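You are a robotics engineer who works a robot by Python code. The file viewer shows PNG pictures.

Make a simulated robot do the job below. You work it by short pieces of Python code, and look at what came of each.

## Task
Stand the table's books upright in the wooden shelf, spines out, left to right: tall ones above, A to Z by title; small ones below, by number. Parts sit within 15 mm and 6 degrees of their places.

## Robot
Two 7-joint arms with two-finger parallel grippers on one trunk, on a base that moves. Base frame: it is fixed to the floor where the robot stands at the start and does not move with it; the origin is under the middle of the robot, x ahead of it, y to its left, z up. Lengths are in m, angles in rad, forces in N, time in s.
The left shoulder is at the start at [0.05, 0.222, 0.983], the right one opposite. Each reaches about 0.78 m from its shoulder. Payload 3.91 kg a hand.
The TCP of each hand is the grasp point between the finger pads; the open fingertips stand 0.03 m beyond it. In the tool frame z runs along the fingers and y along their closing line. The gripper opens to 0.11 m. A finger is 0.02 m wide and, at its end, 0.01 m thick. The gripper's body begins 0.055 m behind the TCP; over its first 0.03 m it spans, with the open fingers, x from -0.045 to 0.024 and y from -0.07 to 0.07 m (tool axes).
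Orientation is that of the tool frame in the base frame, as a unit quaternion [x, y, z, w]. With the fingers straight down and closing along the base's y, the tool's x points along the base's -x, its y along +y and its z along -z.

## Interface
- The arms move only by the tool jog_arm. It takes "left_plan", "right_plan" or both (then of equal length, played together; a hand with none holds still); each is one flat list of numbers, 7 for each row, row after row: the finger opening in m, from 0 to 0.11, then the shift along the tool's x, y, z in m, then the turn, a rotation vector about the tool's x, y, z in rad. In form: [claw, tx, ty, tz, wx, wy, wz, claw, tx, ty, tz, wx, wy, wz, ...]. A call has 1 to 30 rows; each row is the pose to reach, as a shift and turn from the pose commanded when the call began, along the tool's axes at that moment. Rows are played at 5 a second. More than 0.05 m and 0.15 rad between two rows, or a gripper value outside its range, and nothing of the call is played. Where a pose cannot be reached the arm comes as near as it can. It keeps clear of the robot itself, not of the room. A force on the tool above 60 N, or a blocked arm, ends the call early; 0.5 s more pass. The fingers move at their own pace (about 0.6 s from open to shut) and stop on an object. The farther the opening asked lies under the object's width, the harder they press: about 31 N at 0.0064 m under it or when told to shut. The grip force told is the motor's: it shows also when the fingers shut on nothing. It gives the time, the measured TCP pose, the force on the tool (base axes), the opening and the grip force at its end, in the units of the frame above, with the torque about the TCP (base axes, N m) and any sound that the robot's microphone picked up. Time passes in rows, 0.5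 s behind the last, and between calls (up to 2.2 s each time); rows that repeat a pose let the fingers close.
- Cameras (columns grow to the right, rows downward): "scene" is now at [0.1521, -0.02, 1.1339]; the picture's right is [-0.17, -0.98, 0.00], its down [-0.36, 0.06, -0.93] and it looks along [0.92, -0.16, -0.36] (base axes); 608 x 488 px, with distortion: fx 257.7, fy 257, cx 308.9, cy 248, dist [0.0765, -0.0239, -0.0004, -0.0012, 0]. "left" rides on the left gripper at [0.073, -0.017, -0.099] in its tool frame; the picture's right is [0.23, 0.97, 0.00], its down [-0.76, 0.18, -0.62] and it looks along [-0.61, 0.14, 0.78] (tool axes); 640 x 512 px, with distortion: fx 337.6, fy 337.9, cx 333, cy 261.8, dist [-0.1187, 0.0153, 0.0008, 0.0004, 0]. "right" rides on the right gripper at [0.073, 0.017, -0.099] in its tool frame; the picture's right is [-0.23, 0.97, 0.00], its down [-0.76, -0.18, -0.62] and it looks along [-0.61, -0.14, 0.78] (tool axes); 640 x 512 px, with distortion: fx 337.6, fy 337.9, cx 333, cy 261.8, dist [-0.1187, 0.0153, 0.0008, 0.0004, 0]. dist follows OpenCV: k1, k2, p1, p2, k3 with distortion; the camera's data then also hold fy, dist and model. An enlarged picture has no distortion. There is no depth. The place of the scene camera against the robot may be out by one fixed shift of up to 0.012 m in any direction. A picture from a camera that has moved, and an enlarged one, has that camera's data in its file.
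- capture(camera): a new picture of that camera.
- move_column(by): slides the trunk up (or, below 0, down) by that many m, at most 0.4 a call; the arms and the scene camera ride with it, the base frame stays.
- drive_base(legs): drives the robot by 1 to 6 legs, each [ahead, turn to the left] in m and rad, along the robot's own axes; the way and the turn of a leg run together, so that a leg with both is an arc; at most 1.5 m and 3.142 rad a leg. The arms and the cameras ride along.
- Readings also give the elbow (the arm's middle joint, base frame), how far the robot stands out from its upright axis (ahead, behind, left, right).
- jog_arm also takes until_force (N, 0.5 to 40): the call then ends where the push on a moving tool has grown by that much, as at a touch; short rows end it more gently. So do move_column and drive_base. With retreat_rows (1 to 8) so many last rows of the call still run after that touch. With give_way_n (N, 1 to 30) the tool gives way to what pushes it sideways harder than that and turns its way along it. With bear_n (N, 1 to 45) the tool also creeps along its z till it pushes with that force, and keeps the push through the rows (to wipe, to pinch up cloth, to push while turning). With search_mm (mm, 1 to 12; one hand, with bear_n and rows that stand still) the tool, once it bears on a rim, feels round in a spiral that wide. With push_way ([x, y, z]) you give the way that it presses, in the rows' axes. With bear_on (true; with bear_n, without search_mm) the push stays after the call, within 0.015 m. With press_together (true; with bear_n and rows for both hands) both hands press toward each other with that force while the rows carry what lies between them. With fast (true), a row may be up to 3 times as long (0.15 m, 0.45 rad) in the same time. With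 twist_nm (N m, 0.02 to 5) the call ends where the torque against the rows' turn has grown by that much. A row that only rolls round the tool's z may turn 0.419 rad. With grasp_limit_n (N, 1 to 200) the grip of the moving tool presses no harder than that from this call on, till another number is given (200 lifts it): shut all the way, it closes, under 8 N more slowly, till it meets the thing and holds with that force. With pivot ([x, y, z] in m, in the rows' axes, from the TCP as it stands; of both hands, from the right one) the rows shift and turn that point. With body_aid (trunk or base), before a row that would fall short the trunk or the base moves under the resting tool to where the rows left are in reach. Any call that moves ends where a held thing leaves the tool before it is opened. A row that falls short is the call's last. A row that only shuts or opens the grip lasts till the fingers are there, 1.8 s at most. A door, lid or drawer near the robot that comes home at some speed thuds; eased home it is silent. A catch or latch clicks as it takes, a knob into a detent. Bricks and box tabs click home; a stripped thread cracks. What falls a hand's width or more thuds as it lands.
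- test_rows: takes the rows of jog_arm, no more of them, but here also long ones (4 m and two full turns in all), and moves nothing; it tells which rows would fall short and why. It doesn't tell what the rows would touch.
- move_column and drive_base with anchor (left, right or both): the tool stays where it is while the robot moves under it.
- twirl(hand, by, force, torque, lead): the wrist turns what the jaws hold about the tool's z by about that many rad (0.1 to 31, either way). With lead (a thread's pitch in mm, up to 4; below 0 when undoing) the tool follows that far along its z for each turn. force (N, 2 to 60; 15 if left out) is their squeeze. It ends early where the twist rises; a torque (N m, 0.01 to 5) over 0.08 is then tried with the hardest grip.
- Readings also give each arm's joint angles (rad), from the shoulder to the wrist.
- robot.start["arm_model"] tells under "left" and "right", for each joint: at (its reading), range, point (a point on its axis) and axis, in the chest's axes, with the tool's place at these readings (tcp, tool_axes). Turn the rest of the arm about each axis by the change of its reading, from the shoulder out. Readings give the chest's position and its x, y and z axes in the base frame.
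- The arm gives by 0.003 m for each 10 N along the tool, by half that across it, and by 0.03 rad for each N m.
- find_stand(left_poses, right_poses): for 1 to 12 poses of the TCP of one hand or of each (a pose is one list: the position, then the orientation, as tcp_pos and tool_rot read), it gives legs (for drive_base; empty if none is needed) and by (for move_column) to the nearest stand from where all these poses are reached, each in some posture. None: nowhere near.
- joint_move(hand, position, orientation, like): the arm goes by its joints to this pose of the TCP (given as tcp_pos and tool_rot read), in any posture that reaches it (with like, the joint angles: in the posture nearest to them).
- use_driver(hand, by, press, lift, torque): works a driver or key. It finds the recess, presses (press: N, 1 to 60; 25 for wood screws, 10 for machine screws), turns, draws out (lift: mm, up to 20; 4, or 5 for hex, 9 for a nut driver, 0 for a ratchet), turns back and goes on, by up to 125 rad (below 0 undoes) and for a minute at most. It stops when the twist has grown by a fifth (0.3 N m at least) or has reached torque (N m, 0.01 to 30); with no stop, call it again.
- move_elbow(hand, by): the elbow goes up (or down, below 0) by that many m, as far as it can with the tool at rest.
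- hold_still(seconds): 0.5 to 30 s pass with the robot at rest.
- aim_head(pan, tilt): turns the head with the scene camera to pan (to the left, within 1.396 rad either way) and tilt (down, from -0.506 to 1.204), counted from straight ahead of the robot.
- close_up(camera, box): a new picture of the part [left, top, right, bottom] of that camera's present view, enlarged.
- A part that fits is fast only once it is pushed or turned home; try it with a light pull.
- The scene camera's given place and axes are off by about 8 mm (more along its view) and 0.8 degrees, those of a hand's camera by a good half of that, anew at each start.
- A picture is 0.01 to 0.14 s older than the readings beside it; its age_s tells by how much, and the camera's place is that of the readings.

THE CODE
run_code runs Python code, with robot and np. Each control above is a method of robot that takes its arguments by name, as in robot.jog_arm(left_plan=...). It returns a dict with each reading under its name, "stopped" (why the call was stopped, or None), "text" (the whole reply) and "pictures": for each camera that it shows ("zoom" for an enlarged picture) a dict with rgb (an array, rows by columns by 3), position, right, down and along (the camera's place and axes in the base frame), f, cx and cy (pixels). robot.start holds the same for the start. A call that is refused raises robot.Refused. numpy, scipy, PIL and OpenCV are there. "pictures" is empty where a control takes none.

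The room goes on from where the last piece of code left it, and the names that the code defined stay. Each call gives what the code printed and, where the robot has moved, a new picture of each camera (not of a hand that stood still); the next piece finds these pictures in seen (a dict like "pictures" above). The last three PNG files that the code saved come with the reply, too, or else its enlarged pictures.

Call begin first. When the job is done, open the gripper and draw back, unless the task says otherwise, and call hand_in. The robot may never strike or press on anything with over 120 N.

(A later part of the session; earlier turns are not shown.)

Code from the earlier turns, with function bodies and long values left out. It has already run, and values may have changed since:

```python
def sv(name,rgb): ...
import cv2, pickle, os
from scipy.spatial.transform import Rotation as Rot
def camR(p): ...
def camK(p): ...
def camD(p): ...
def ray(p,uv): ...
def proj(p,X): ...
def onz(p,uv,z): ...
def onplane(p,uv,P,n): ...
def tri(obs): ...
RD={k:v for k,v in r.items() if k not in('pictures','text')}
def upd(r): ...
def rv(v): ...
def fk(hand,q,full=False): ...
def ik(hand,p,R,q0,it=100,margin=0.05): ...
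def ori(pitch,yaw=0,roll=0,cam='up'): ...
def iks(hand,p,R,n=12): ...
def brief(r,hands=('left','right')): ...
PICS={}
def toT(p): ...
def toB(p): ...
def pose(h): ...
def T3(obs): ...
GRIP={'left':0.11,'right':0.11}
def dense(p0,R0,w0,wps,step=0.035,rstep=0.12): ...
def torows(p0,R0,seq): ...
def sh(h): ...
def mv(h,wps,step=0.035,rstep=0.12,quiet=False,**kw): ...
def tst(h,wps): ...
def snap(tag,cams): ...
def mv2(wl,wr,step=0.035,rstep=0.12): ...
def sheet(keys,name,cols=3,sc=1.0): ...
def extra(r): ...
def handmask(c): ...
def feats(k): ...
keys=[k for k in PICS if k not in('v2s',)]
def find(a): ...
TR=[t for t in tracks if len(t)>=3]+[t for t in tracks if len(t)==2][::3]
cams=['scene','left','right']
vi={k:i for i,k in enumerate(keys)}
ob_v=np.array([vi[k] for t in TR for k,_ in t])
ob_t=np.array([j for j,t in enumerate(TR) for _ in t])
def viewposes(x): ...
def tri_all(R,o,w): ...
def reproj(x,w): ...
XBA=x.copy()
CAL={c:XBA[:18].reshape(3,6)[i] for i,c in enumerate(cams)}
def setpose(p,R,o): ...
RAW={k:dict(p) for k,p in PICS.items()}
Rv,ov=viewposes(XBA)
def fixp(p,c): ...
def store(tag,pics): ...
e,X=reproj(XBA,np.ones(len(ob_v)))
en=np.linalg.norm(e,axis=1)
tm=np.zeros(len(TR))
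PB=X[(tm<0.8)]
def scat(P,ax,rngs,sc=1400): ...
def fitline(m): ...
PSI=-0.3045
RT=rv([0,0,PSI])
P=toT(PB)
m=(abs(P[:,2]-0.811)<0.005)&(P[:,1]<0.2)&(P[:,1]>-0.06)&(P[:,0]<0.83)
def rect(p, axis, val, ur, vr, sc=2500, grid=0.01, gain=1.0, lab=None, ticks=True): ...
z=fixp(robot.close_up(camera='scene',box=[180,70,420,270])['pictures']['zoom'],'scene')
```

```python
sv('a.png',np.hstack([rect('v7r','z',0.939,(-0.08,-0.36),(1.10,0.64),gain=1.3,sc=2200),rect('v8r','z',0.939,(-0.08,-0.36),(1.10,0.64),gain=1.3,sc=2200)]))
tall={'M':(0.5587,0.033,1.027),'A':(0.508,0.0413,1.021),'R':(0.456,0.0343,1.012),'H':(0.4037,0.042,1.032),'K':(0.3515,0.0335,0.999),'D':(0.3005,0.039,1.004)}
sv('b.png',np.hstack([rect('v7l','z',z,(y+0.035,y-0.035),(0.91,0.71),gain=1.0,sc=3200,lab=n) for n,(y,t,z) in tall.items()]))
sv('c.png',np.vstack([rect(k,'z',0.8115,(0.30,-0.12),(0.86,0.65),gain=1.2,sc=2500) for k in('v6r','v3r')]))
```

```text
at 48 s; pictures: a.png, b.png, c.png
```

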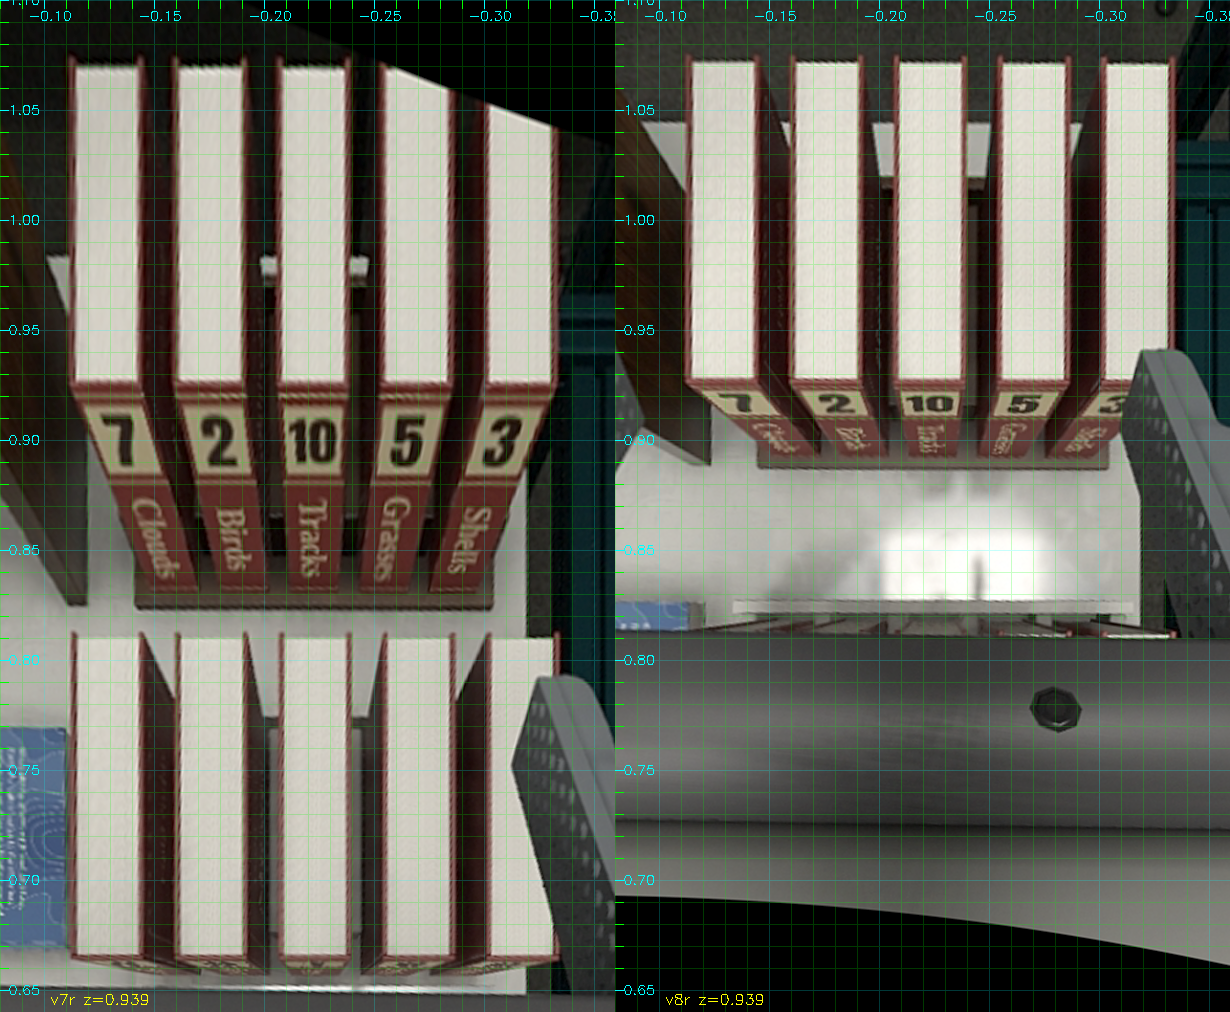

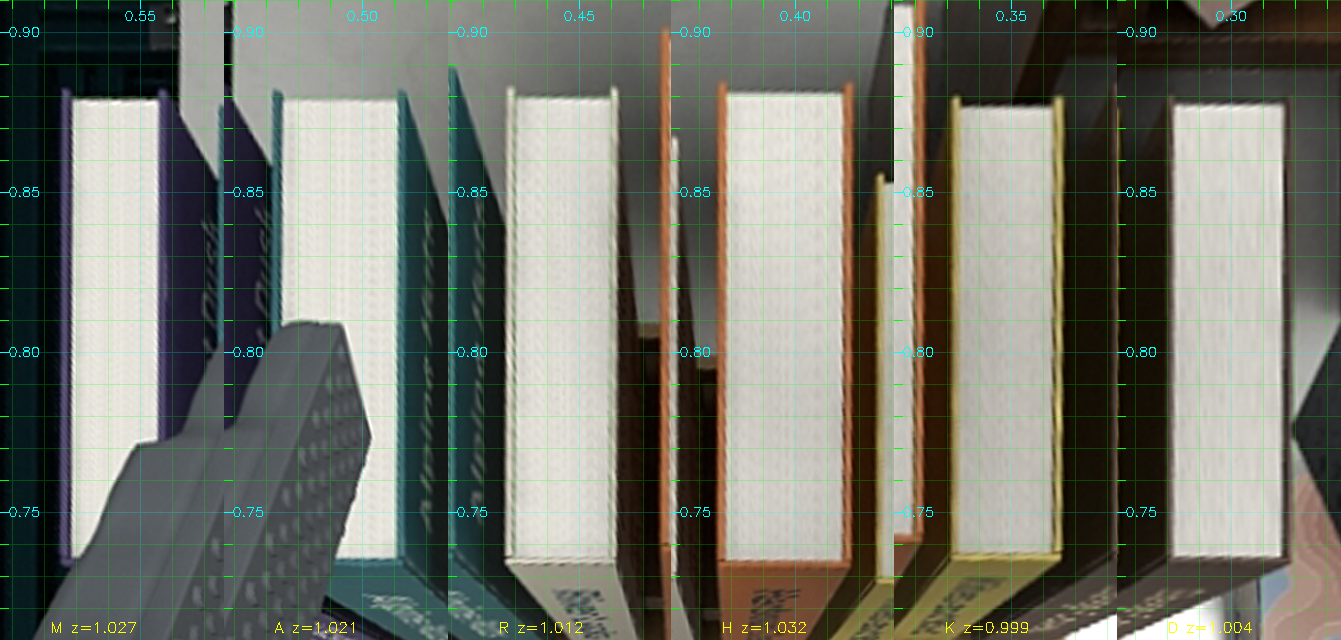

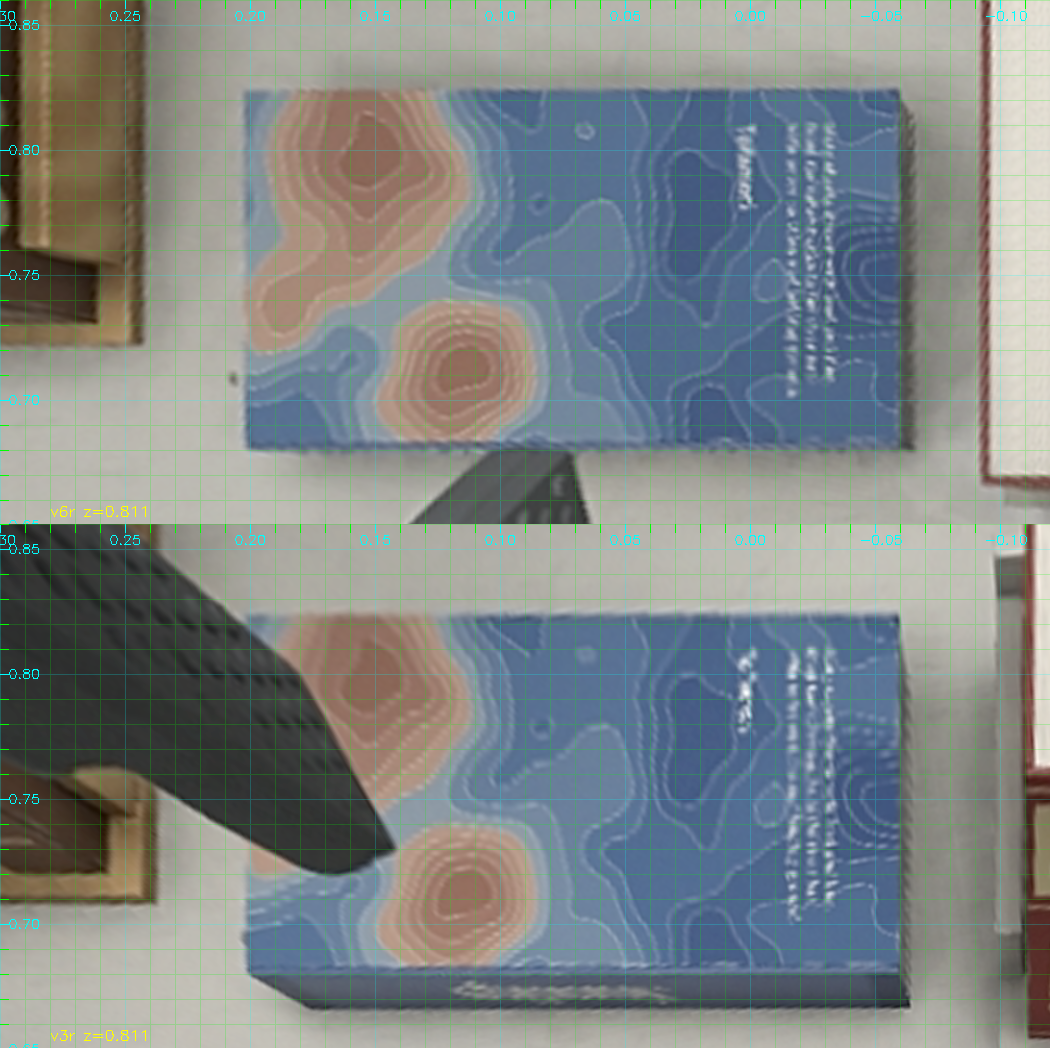

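```python
def toolpic(h,p=None):
    # picture whose pose is expressed so that T-frame == tool frame relabelled: (X=x_tool, Y=y_tool, z=z_tool)
    p=fixp(robot.capture(camera=h)['pictures'][h],h) if p is None else dict(p)
    pt=np.array(RD[h+'_tcp_pos']); Rt=Rot.from_quat(RD[h+'_tool_rot']).as_matrix()
    q=dict(p); setpose(q,RT@Rt.T@camR(p),toB(Rt.T@(np.array(p['position'])-pt))); return q
ims=[]
for h in('left','right'):
    q=toolpic(h); print(h,toT(q['position']))
    ims.append(rect(q,'X',0.010,(0.09,-0.09),(0.045,-0.065),sc=6000,gain=1.3,lab=h))
sv('a.png',np.vstack(ims))
sv('b.png',np.vstack([rect(k,'z',0.780,(0.66,-0.44),(0.95,0.42),gain=1.3,sc=1100) for k in('v6l','v1s')]))
print(XBA[18:].reshape(-1,6)[:6])
```

```text
left [ 0.0729 -0.0132 -0.0967]
right [ 0.0732  0.0146 -0.0929]
[[ 0.0011 -0.0008 -0.001   0.0007  0.     -0.0002]
 [-0.0011  0.0003 -0.0013  0.0003  0.001   0.0002]
 [-0.0001  0.0001  0.0008 -0.0002 -0.0003  0.0001]
 [-0.0002  0.0003  0.0004 -0.0004  0.0001  0.0004]
 [ 0.0007 -0.0001  0.0001 -0.0003 -0.0007  0.0014]
 [ 0.001   0.0002 -0.0002  0.     -0.0004 -0.0006]]
at 48 s; pictures: a.png, b.png
```

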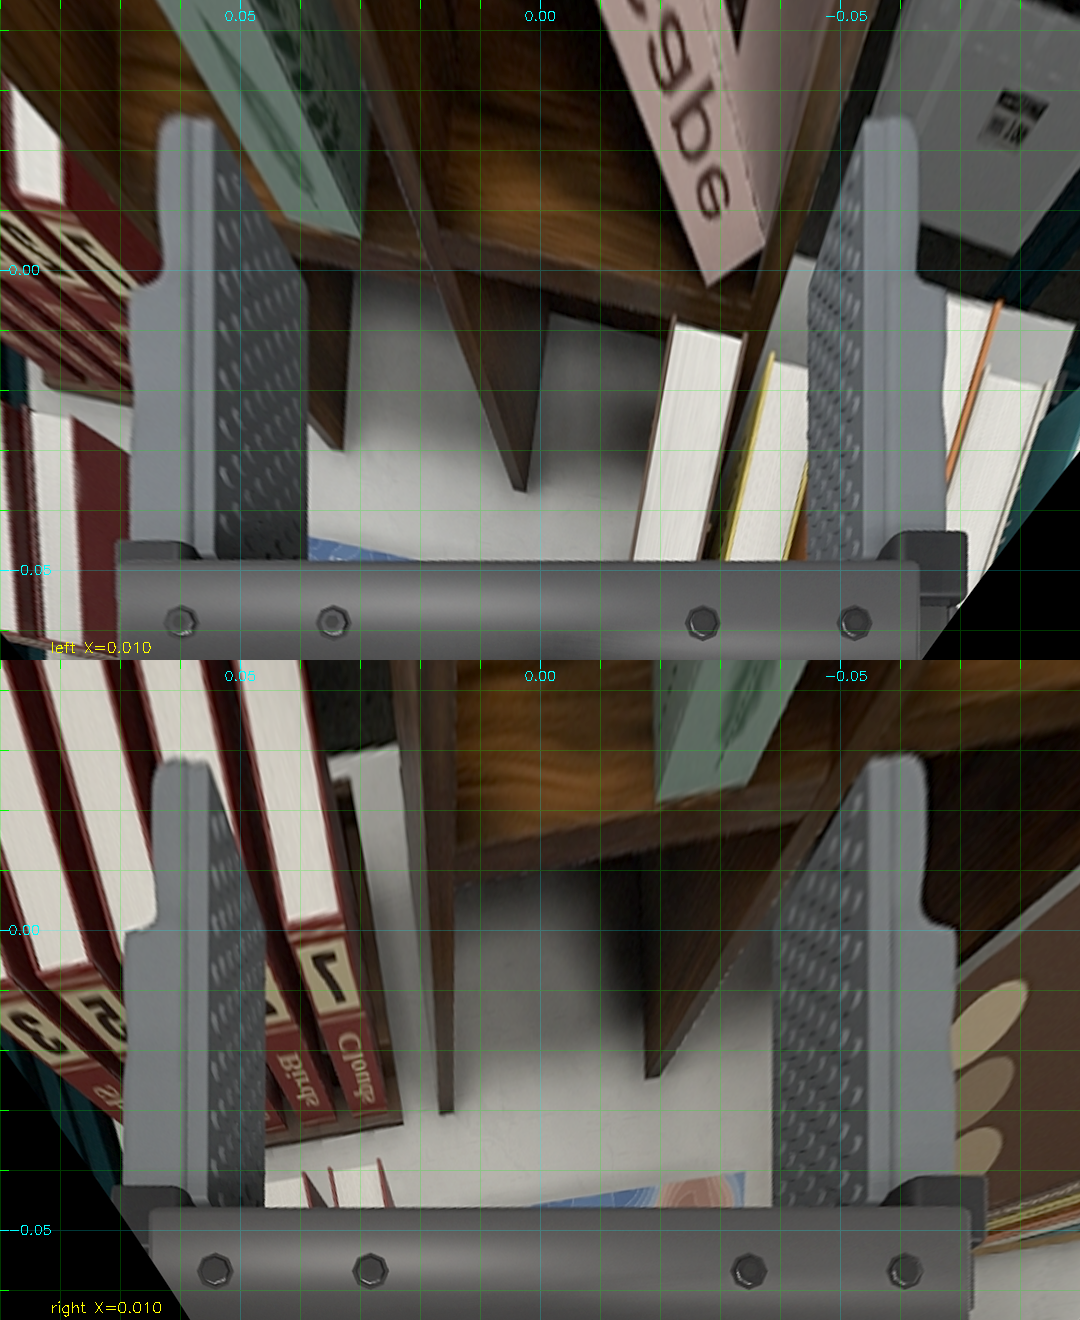

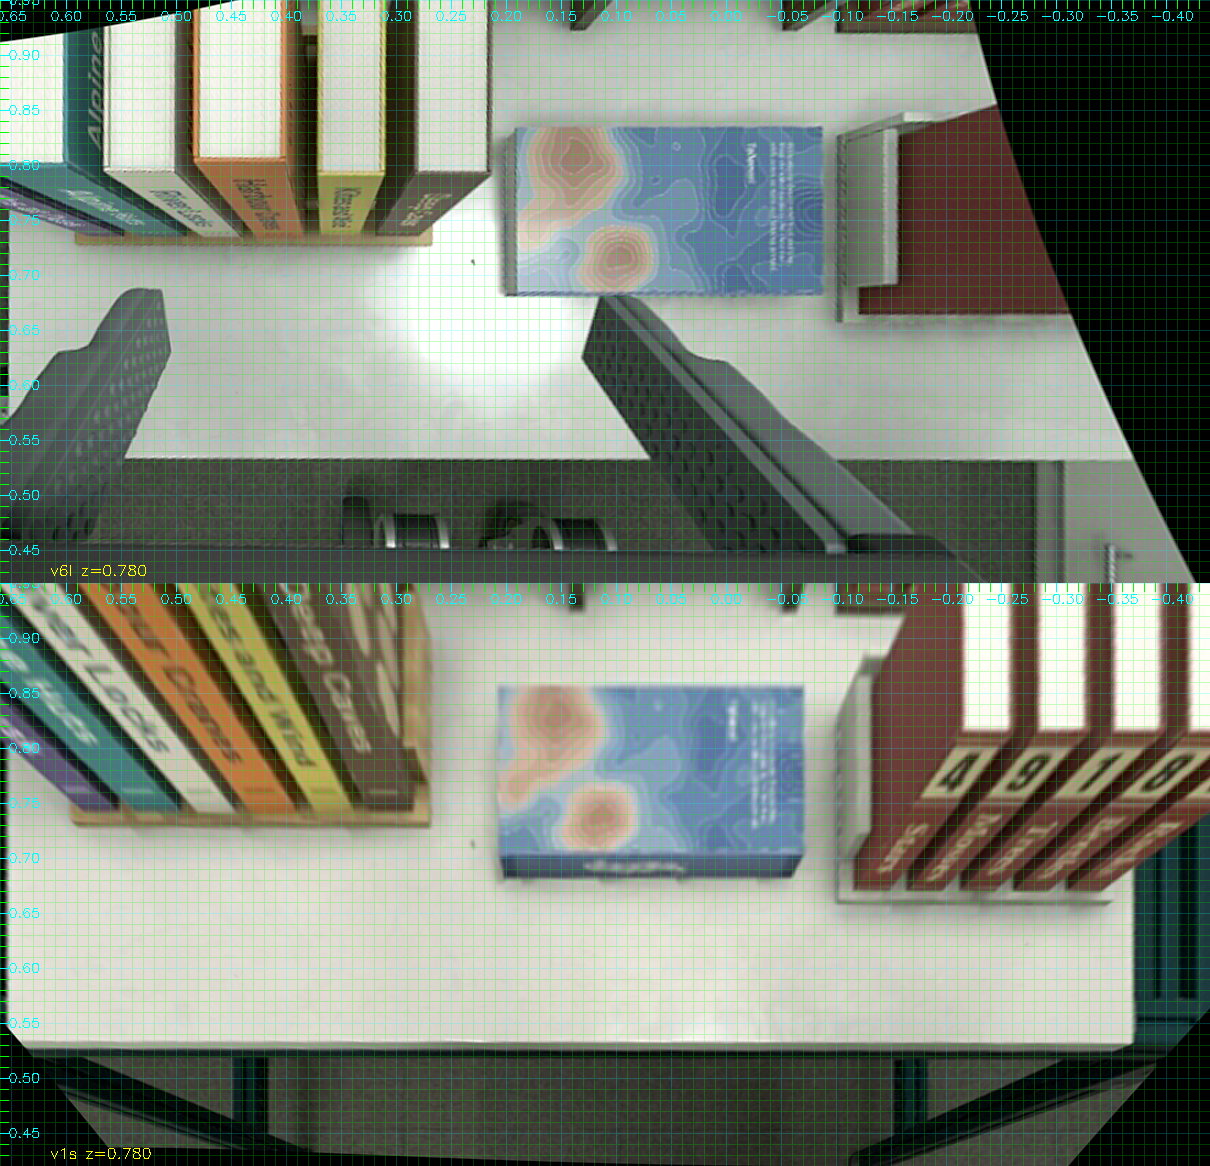

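```python
mv('left',[([0.64,0.42,1.22],ori(35,0))]); mv('right',[([0.64,-0.15,1.20],ori(35,0))])
r=upd(robot.drive_base(legs=[[0,0.028],[0.08,0]])); extra(r); print(toT(RD['chest position']),RD['robot x, y, heading'],RD['chest axes'][0])
h='right'; L=[]
p0,R0=pose(h)
for i,d in enumerate([(0,0,0),(0,0,0),(0,0.02,0),(0,-0.02,0),(0,0,0),(0.02,0,0),(-0.02,0,0),(0,0,0),(0,-0.001,0),(0,-0.001,0),(0,0.001,0),(0,0.001,0)]):
    upd(robot.jog_arm(right_plan=[0.11,*d,0,0,0])); p,R=pose(h); print(d,(1000*R0.T@(p-p0)).round(1),(1000*Rot.from_matrix(R0.T@R).as_rotvec()).round(1),RD['chest position'])
```

```text
left T [0.6371 0.4194 1.2216] z [ 0.819 -0.007 -0.573] y [-0.006 -1.     0.004] w 0.1099 gf 0.0 F [-0.4 -0.3 -0.5] M [ 0.    0.06 -0.02] q [ 2.03  1.37 -1.41  2.21 -1.86  1.38  0.88] elb [0.32 0.63 1.21]
  right T [ 0.6365 -0.1503  1.204 ] z [ 0.816  0.006 -0.577] y [ 0.003 -1.    -0.007] w 0.11 gf 0.0 F [-0.4 -0.  -0.1] M [-0.02  0.03  0.01] q [ 2.02  1.22 -1.48  2.23 -1.94  1.35  1.03] elb [ 0.33 -0.38  1.22]
[0.269  0.1194 1.1666] [0.2904, 0.0323, -0.3] [0.9541, -0.2994, 0.0003]
(0, 0, 0) [1.5 0.5 0. ] [0. 0. 0.] [0.2919, 0.0328, 1.1664]
(0, 0, 0) [ 1.6  0.5 -0. ] [-2.7  0.1  0.8] [0.2919, 0.0328, 1.1664]
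(0, 0.02, 0) [ 0.2 20.7  0.7] [0. 0. 0.] [0.292, 0.0329, 1.1664]
(0, -0.02, 0) [2.  0.9 0.3] [-2.7  0.1  0.8] [0.2918, 0.0327, 1.1664]
(0, 0, 0) [2.1 0.5 0.5] [-2.7  0.1  0.8] [0.2919, 0.0329, 1.1664]
(0.02, 0, 0) [20.9  1.2 -0.5] [-0.1 -2.7 -0.4] [0.2918, 0.0328, 1.1664]
(-0.02, 0, 0) [1.9 0.6 1.1] [0.1 2.7 0.4] [0.2918, 0.0328, 1.1664]
(0, 0, 0) [1.6 0.5 1.1] [0. 0. 0.] [0.2919, 0.0328, 1.1664]
(0, -0.001, 0) [ 0.4 -0.8  1.8] [0. 0. 0.] [0.2919, 0.0328, 1.1664]
(0, -0.001, 0) [ 1.3 -2.7  1.7] [-1.8  0.2 -0.9] [0.2919, 0.0328, 1.1664]
(0, 0.001, 0) [ 1.2 -0.7  0.9] [-1.8  0.2 -0.9] [0.2918, 0.0328, 1.1664]
(0, 0.001, 0) [ 1.3 -1.4  1.9] [-1.8  0.2 -0.9] [0.2919, 0.0328, 1.1664]
at 59 s; pictures: scene, right, left
```

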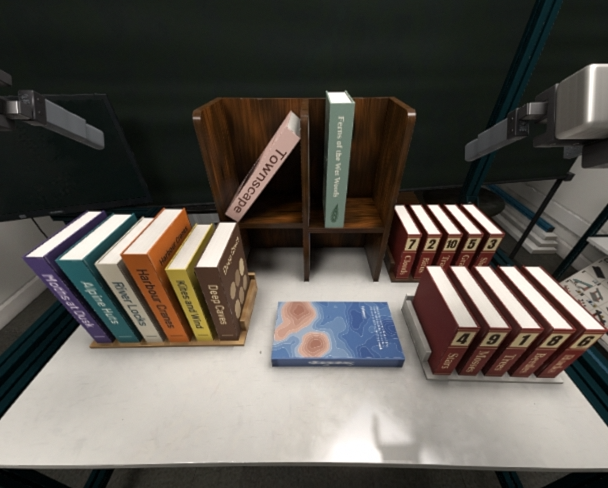

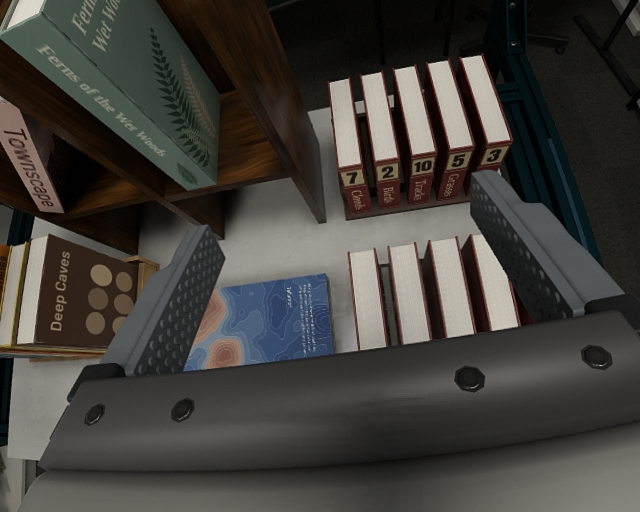

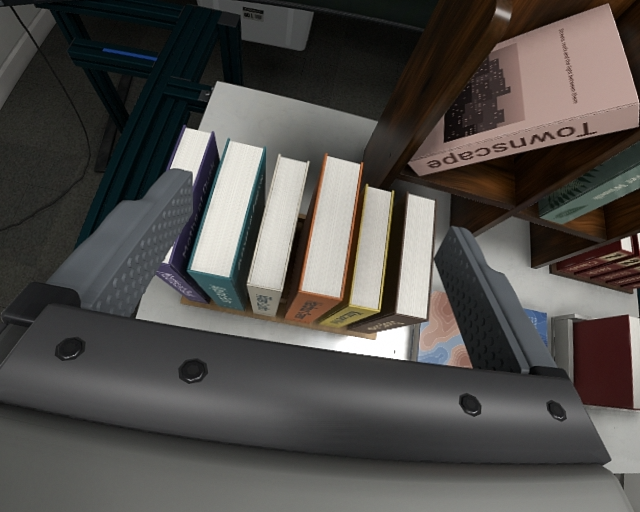

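```python
SX=0.923; ZT=0.780; YL=(0.142,0.319); YR=(-0.050,0.128); ZUL=0.973; ZUR=0.958
def Rx(d): return rv([np.radians(d),0,0])
def Ry(d): return rv([0,np.radians(d),0])
def Rz(d): return rv([0,0,np.radians(d)])
BK={}  # name: o (spine-bottom-centre), R, dims (depth,thick,height)
for n,(y,t,z) in tall.items(): BK[n]=dict(o=np.array([0.734,y,0.790]),R=np.eye(3),d=(0.147,t,z-0.790))
for X_,ns in((0.6645,(4,9,1,8,6)),(0.9266,(7,2,10,5,3))):
    for i,n in enumerate(ns): BK[n]=dict(o=np.array([X_,-0.1273-0.0474*i,0.789]),R=np.eye(3),d=(0.147,0.033,0.150))
BK['F']=dict(o=np.array([0.9245,0.068,0.958]),R=np.eye(3),d=(0.142,0.043,0.256))
BK['T']=dict(o=np.array([0.926,0.305,0.984]),R=Rx(39.3),d=(0.143,0.032,0.236))
BK['S']=dict(o=np.array([0.681,0.201,0.7957]),R=Rx(90),d=(0.143,0.0315,0.261))
FIX={'wl':((SX,0.319,ZT),(1.09,0.334,1.2)),'wm':((SX,0.128,ZT),(1.09,0.142,1.2)),'wr':((SX,-0.065,ZT),(1.09,-0.05,1.2)),'fl':((SX,0.142,0.958),(1.079,0.319,0.973)),'fr':((SX,-0.05,0.943),(1.079,0.128,0.958))}
def corners(b):
    d,t,h=b['d']; return np.array([b['o']+b['R']@np.array([x,y,z]) for x in(0,d) for y in(-t/2,t/2) for z in(0,h)])
ED=[(0,1),(0,2),(1,3),(2,3),(0,4),(1,5),(2,6),(3,7),(4,5),(4,6),(5,7),(6,7)]
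def overlay(p,names=None,sc=2,fix=True,gain=1.3,crop=None):
    if isinstance(p,str): p=PICS[p]
    im=cv2.resize((255*(p['rgb']/255.)**(1/gain)).astype('uint8'),None,fx=sc,fy=sc,interpolation=cv2.INTER_CUBIC); ov=im.copy()
    L=[(corners(BK[n]),(0,255,0)) for n in (BK if names is None else names)]
    if fix: L+=[(np.array([[x,y,z] for x in(a[0],b[0]) for y in(a[1],b[1]) for z in(a[2],b[2])]),(0,200,255)) for a,b in FIX.values()]
    for C,col in L:
        for i,j in (ED if names is not None and col[2]==0 else ED[:4]):
            Q=toB(np.linspace(C[i],C[j],10)); Xc=(Q-p['position'])@camR(p); ok=(Xc[:,2]>0.02)&(np.hypot(Xc[:,0],Xc[:,1])<1.55*Xc[:,2])
            if ok.sum()>1: cv2.polylines(ov,[(((proj(p,Q[ok])+0.5)*sc-0.5)*16).astype('int32')],False,col,1,cv2.LINE_AA,4)
    im=cv2.addWeighted(im,0.35,ov,0.65,0)
    if crop: im=im[int(crop[1]*sc):int(crop[3]*sc),int(crop[0]*sc):int(crop[2]*sc)]
    return im
def cap(c): return fixp(robot.capture(camera=c)['pictures'][c],c)
def zoom(c,box): return fixp(robot.close_up(camera=c,box=[int(b) for b in box])['pictures']['zoom'],c)
sv('a.png',overlay(cap('scene'),sc=2.5,crop=(0,70,608,400))); sv('b.png',overlay(cap('right')))
def gpose(b,gx,gz,pitch): return b['o']+b['R']@np.array([gx,0,gz]), b['R']@ori(pitch)
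pg,Rg=gpose(BK['T'],0.013,0.135,20); print(pg)
up=np.array([0,0,1.]); ex=np.array([1.,0,0]); ey=np.array([0,1.,0])
print(tst('right',[([0.75,0.1,1.16],ori(20)),(pg-0.08*Rg[:,2],Rg),(pg,Rg),(pg+0.03*up,ori(20)),([0.77,0.22,1.13],None),([0.77,-0.033,1.10],None),([0.88,-0.033,1.09],None),([0.88,-0.033,1.02],None)]))
```

```text
[0.939  0.2195 1.0885]
every row is in reach
at 59 s; pictures: scene, a.png, b.png
```

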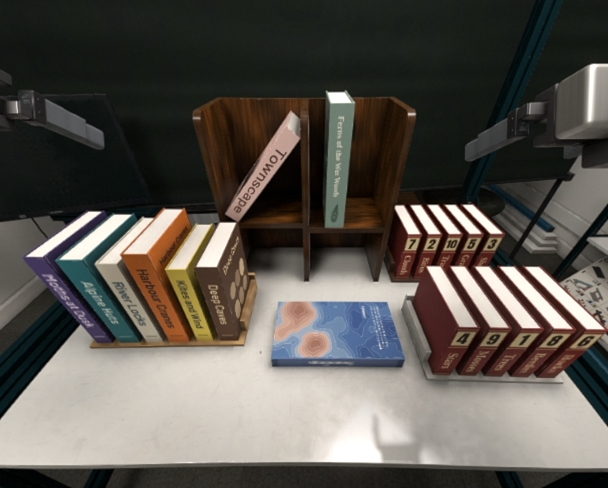

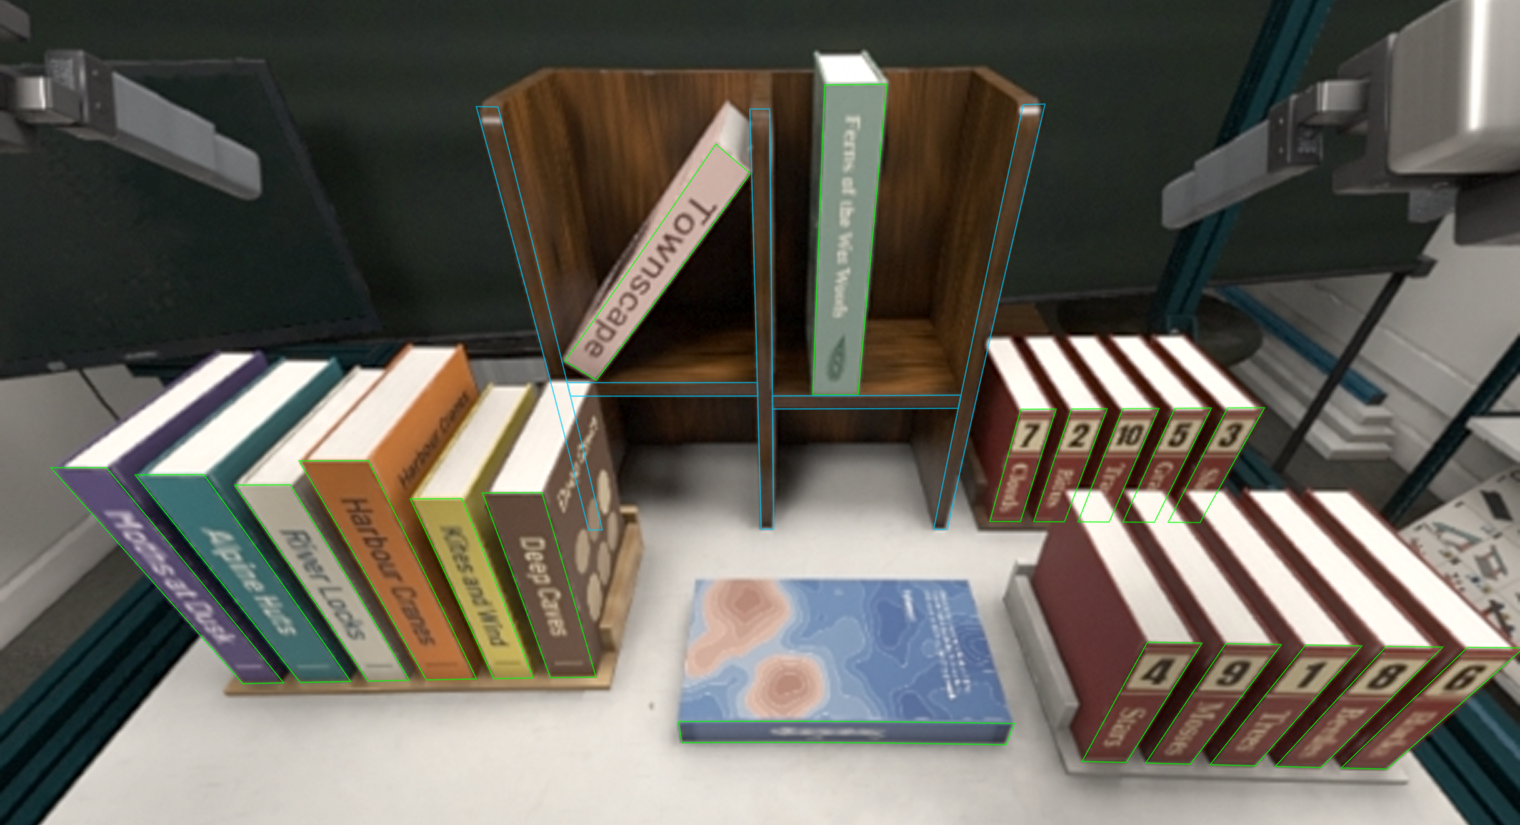

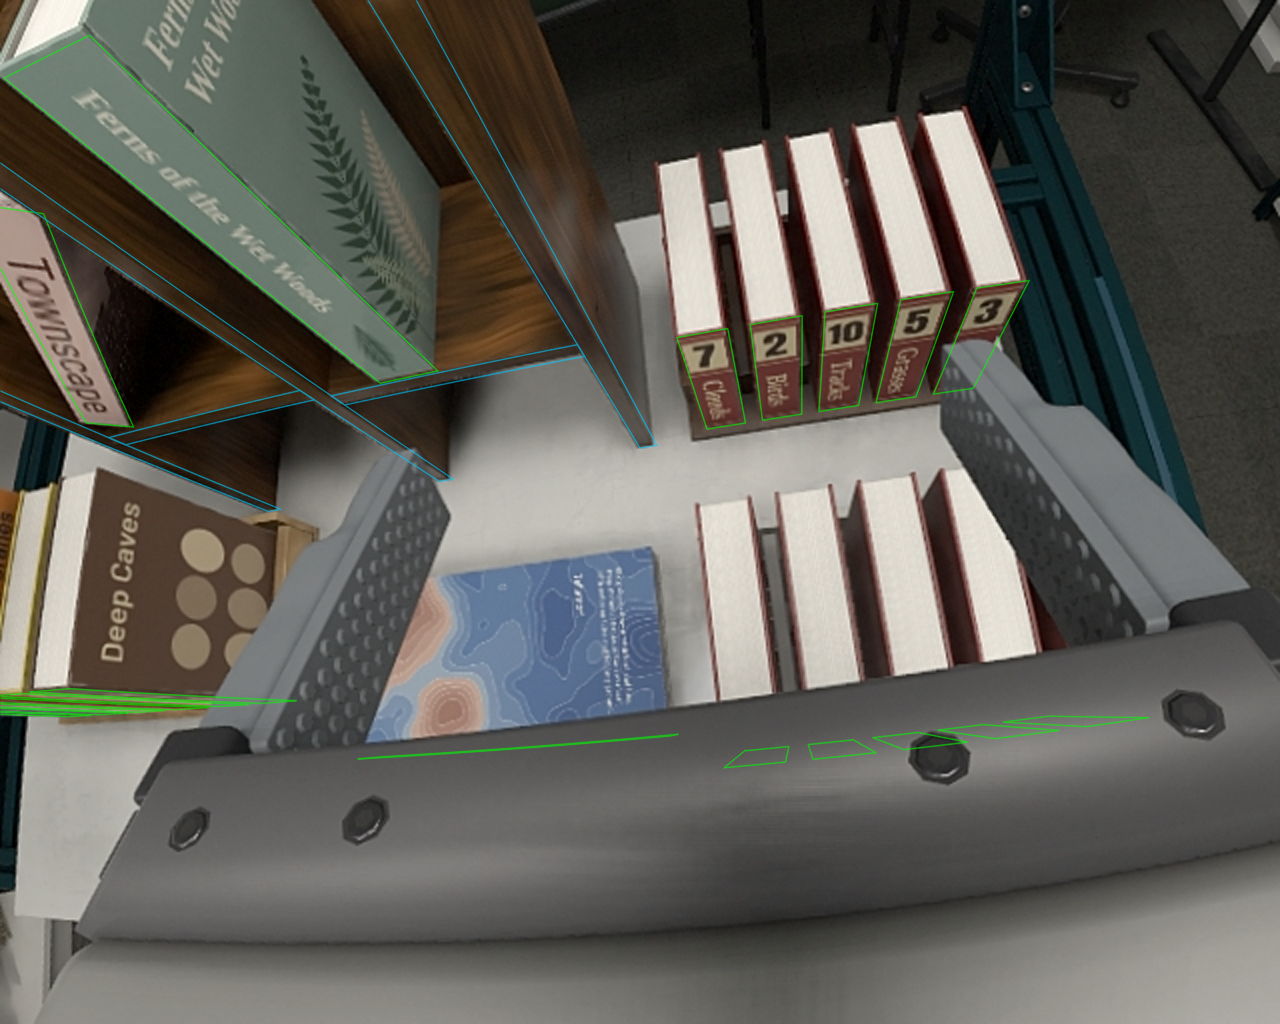

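```python
EST={}
def reset_est():
    for h in('left','right'): EST[h]=pose(h)
reset_est()
def mv(h,wps,step=0.035,rstep=0.12,quiet=False,gain=0.5,tol=0.008,**kw):
    p0,R0=EST[h]; seq=dense(p0,R0,GRIP[h],wps,step,rstep)
    while seq:
        n=min(30,len(seq)); p0,R0=EST[h]
        while n>1 and max(np.linalg.norm(Rot.from_matrix(R0.T@s[1]).as_rotvec()) for s in seq[:n])>2.6: n-=1
        ch,seq=seq[:n],seq[n:]
        r=upd(robot.jog_arm(**{h+'_plan':torows(p0,R0,ch)},**kw)); GRIP[h]=ch[-1][2]
        extra(r); pm,Rm=pose(h); pt,Rt=ch[-1][:2]
        dr=Rot.from_matrix(Rt.T@Rm).as_rotvec(); err=np.linalg.norm(pm-pt); aerr=np.linalg.norm(dr)
        r['err']=err; r['ok']=(not r['stopped']) and err<tol and aerr<0.06
        if r['ok']: EST[h]=(pt+gain*(pm-pt),Rt@rv(gain*dr))
        else:
            EST[h]=(pm,Rm); print('  !! stopped',r['stopped'],'err',round(err,4),round(aerr,3)); break
    if not quiet: sh(h)
    return r
def must(r):
    if not r['ok']: raise RuntimeError('move fell short')
    return r
def force(h,s=0.6):
    r=upd(robot.hold_still(seconds=s)); F=np.array(r[h+'_force'])@RT; M=np.array(r[h+'_ft_torque'])@RT; print('  mean F',F.round(2),'M',M.round(3),'w',r[h+'_gripper_width']); return F,M
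h='right'
must(mv(h,[([0.75,0.1,1.16],ori(20),0.06),(pg-0.075*Rg[:,2],Rg)]))
force(h)
sv('a.png',overlay(cap('right'),['T']))
```

```text
right T [0.8666 0.2023 1.1088] z [ 0.94   0.21  -0.268] y [-0.008 -0.774 -0.633] w 0.0602 gf 0.2 F [-1.  -0.2 -0.2] M [-0.02  0.   -0.03] q [ 1.61  0.11 -1.63  1.5  -2.83  1.17  2.23] elb [ 0.62 -0.12  1.18]
  mean F [-0.83 -0.68  0.3 ] M [-0.016 -0.016 -0.03 ] w 0.0602
at 63 s; pictures: scene, right, a.png
```

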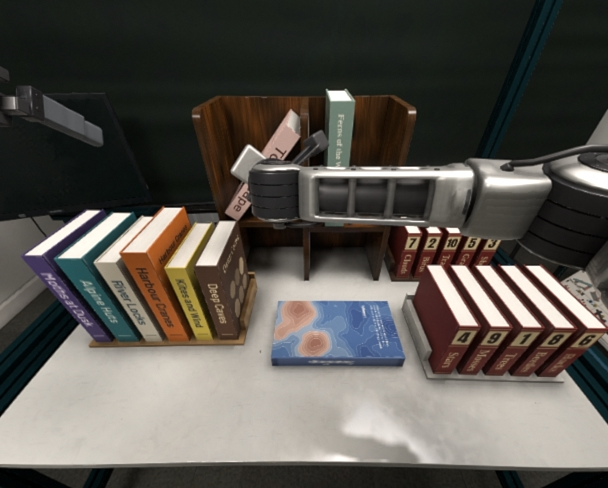

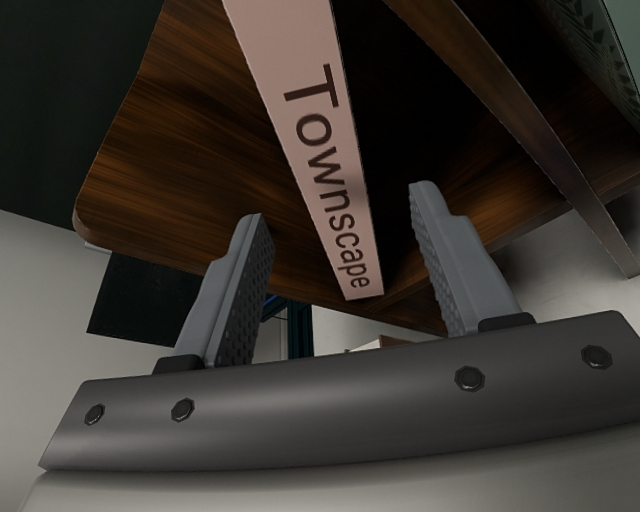

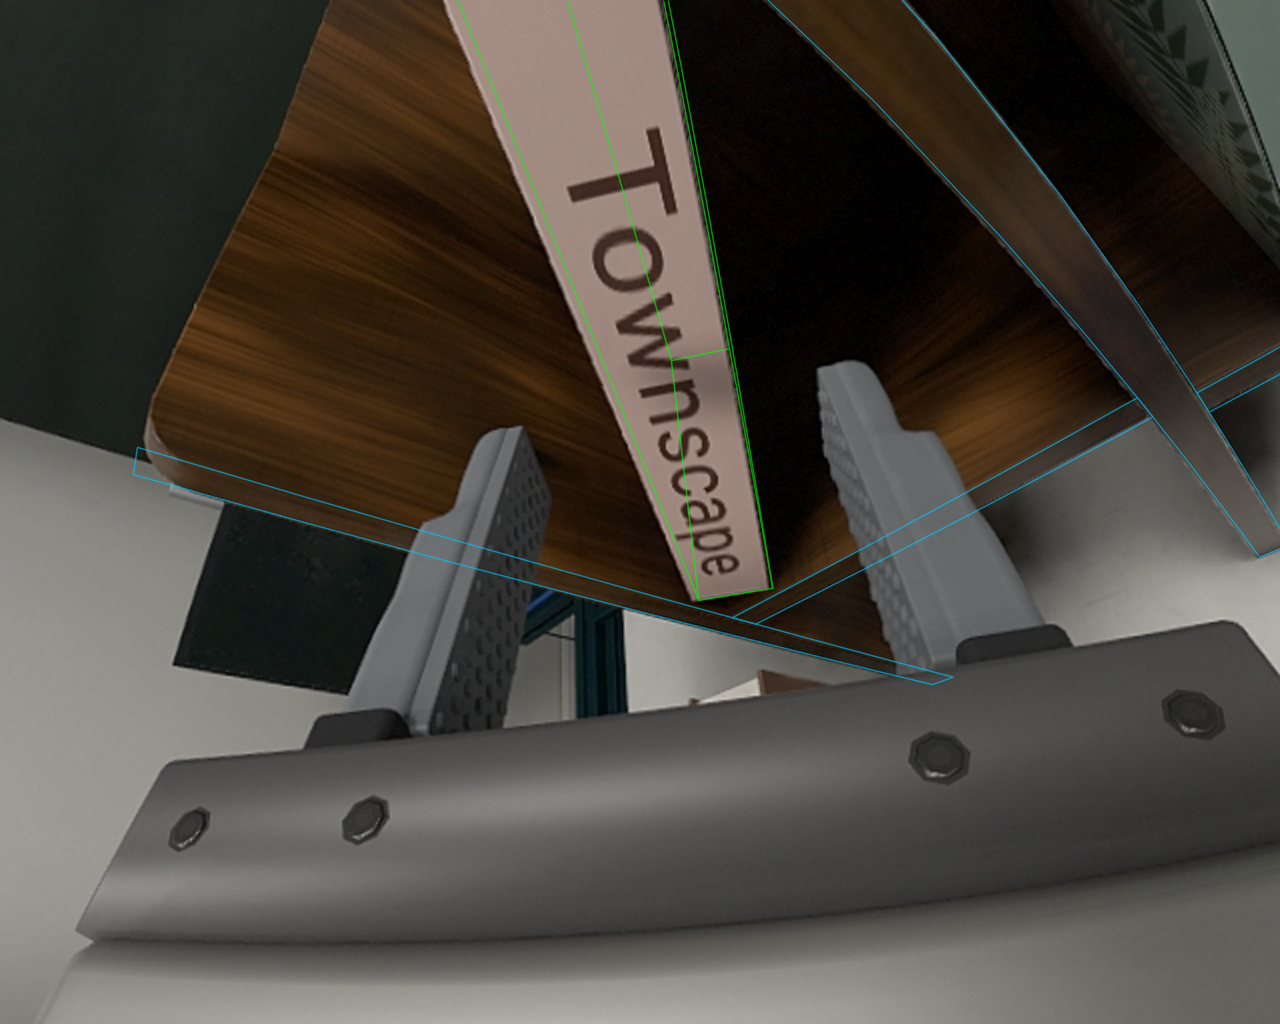

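```python
must(mv('right',[([0.75,0.1,1.18],ori(20)),([0.70,-0.12,1.27],ori(15))]))
must(mv('left',[([0.70,0.38,1.27],ori(15))]))
def chestT():
    return toT(RD['chest position']), RT.T@np.array(RD['chest axes']).T
def fkT(h,q):
    c,Rc=chestT(); p,R,pts,_=fk(h,q,True); return c+Rc@p,Rc@R,c+pts@Rc.T
QF={}
for h in('right','left'):
    q=np.array(RD[h+'_joint angles']); q2=q.copy(); q2[4]+=np.pi; q2[5]*=-1; q2[6]-=np.pi; QF[h]=q2
    print(h,q2); print(np.array([fkT(h,q+(q2-q)*s)[0] for s in np.linspace(0,1,7)]).round(3))
```

```text
right T [ 0.7024 -0.1206  1.2708] z [ 0.966  0.006 -0.257] y [ 0.005 -1.    -0.002] w 0.0602 gf 0.0 F [0.2 0.1 0. ] M [-0.02  0.03  0.01] q [ 2.16  1.23 -1.51  2.4  -2.19  1.34  1.23] elb [ 0.42 -0.38  1.24]
  left T [0.7011 0.3801 1.2698] z [ 0.966 -0.003 -0.259] y [-0.001 -1.     0.006] w 0.1099 gf 0.2 F [ 0.4 -0.4 -0.3] M [0.02 0.01 0.  ] q [ 2.03  1.31 -1.36  2.39 -2.17  1.31  1.13] elb [0.4  0.62 1.21]
right [ 2.164   1.234  -1.508   2.398   0.9496 -1.34   -1.9116]
[[ 0.701 -0.121  1.27 ]
 [ 0.654 -0.015  1.24 ]
 [ 0.59   0.051  1.285]
 [ 0.575  0.053  1.367]
 [ 0.625  0.003  1.414]
 [ 0.69  -0.064  1.375]
 [ 0.701 -0.121  1.27 ]]
left [ 2.028   1.314  -1.361   2.388   0.9666 -1.309  -2.0076]
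[[0.701 0.38  1.27 ]
 [0.658 0.272 1.251]
 [0.598 0.21  1.301]
 [0.585 0.215 1.382]
 [0.631 0.269 1.423]
 [0.692 0.334 1.378]
 [0.701 0.38  1.27 ]]
at 67 s; pictures: scene, right, left
```

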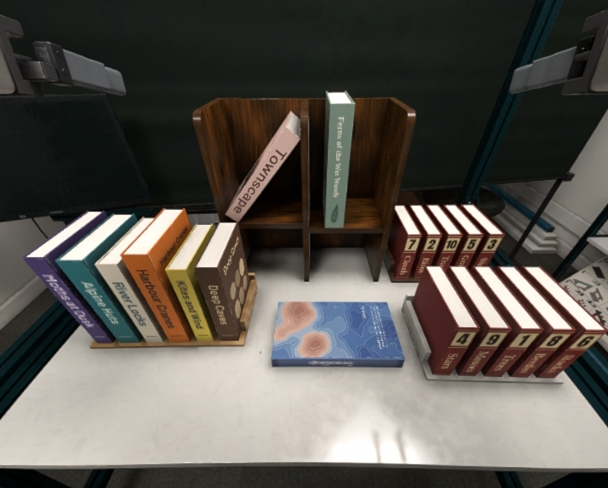

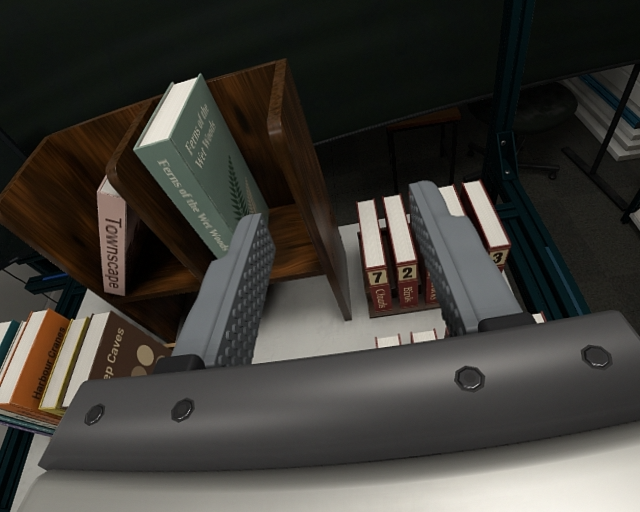

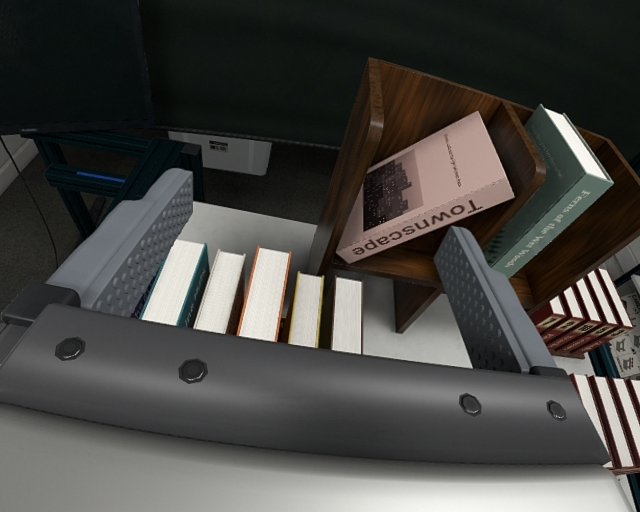

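```python
for h in('right','left'):
    try:
        r=upd(robot.joint_move(hand=h,position=RD[h+'_tcp_pos'],orientation=RD[h+'_tool_rot'],like=[float(v) for v in QF[h]])); extra(r); print(r['stopped']); sh(h)
    except robot.Refused as e: print('refused',e)
reset_est()
print(tst('right',[([0.75,0.1,1.16],ori(20)),(pg-0.08*Rg[:,2],Rg),(pg,Rg),(pg+0.03*up,ori(20)),([0.77,0.22,1.13],None),([0.77,-0.033,1.10],None),([0.88,-0.033,1.09],None),([0.88,-0.033,1.02],None)]))
```

```text
None
  right T [ 0.7009 -0.12    1.2698] z [ 0.968  0.01  -0.253] y [ 0.01  -1.    -0.002] w 0.0602 gf 0.0 F [-0.1 -0.   0.1] M [-0.02  0.   -0.01] q [ 2.11  1.23 -1.45  2.4   0.94 -1.35 -1.92] elb [ 0.42 -0.38  1.23]
None
  left T [0.7011 0.3797 1.2698] z [ 0.965 -0.001 -0.263] y [-0.001 -1.    -0.001] w 0.1099 gf 0.1 F [ 0.4 -0.1  0.6] M [-0.04  0.06  0.  ] q [ 2.03  1.3  -1.34  2.38  0.98 -1.33 -2.02] elb [0.41 0.62 1.21]
every row is in reach
at 76 s; pictures: scene
```

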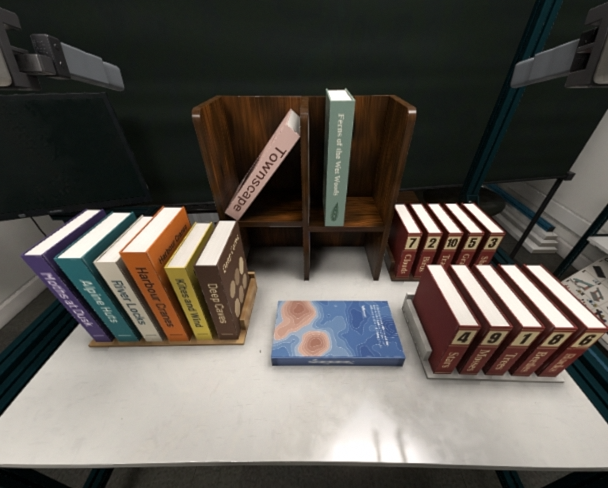

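```python
h='right'
must(mv(h,[([0.75,0.1,1.17],ori(20),0.06),(pg-0.07*Rg[:,2],Rg)]))
must(mv(h,[(pg,Rg,0.06)],step=0.012,until_force=6))
must(mv(h,[(pg,Rg,0.06)]))
F0,M0=force(h)
must(mv(h,[(None,None,0.04),(None,None,0.0),(None,None,0.0)],gain=0))
force(h)
```

```text
right T [0.8721 0.2055 1.1046] z [ 0.937  0.216 -0.274] y [-0.007 -0.774 -0.634] w 0.0602 gf 0.0 F [ 0.   0.6 -0.1] M [ 0.01 -0.04  0.01] q [ 1.56  0.1  -1.58  1.47  0.28 -1.16 -0.97] elb [ 0.62 -0.11  1.16]
  right T [0.9382 0.2211 1.0865] z [ 0.94   0.214 -0.266] y [-0.002 -0.775 -0.632] w 0.0602 gf 0.0 F [-0.  -0.2  0.1] M [ 0.02 -0.    0.03] q [ 1.52 -0.05 -1.58  1.06  0.27 -0.9  -1.03] elb [ 0.62 -0.07  1.15]
  right T [0.9405 0.2194 1.0881] z [ 0.94   0.214 -0.266] y [-0.002 -0.775 -0.632] w 0.0602 gf 0.1 F [-0.2 -0.1 -0.1] M [-0.01  0.02 -0.01] q [ 1.52 -0.04 -1.58  1.06  0.28 -0.9  -1.03] elb [ 0.62 -0.07  1.15]
  mean F [0.93 0.71 0.  ] M [-0.022  0.004  0.01 ] w 0.0602
  right T [0.9397 0.2208 1.0889] z [ 0.94   0.218 -0.263] y [ 0.003 -0.775 -0.632] w 0.0338 gf 31.2 F [1.5 3.1 3. ] M [ 0.05  0.05 -0.01] q [ 1.52 -0.05 -1.58  1.06  0.28 -0.9  -1.03] elb [ 0.62 -0.07  1.15]
  mean F [1.9  1.96 3.5 ] M [ 0.013  0.025 -0.01 ] w 0.0338
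at 85 s; pictures: scene, right
```

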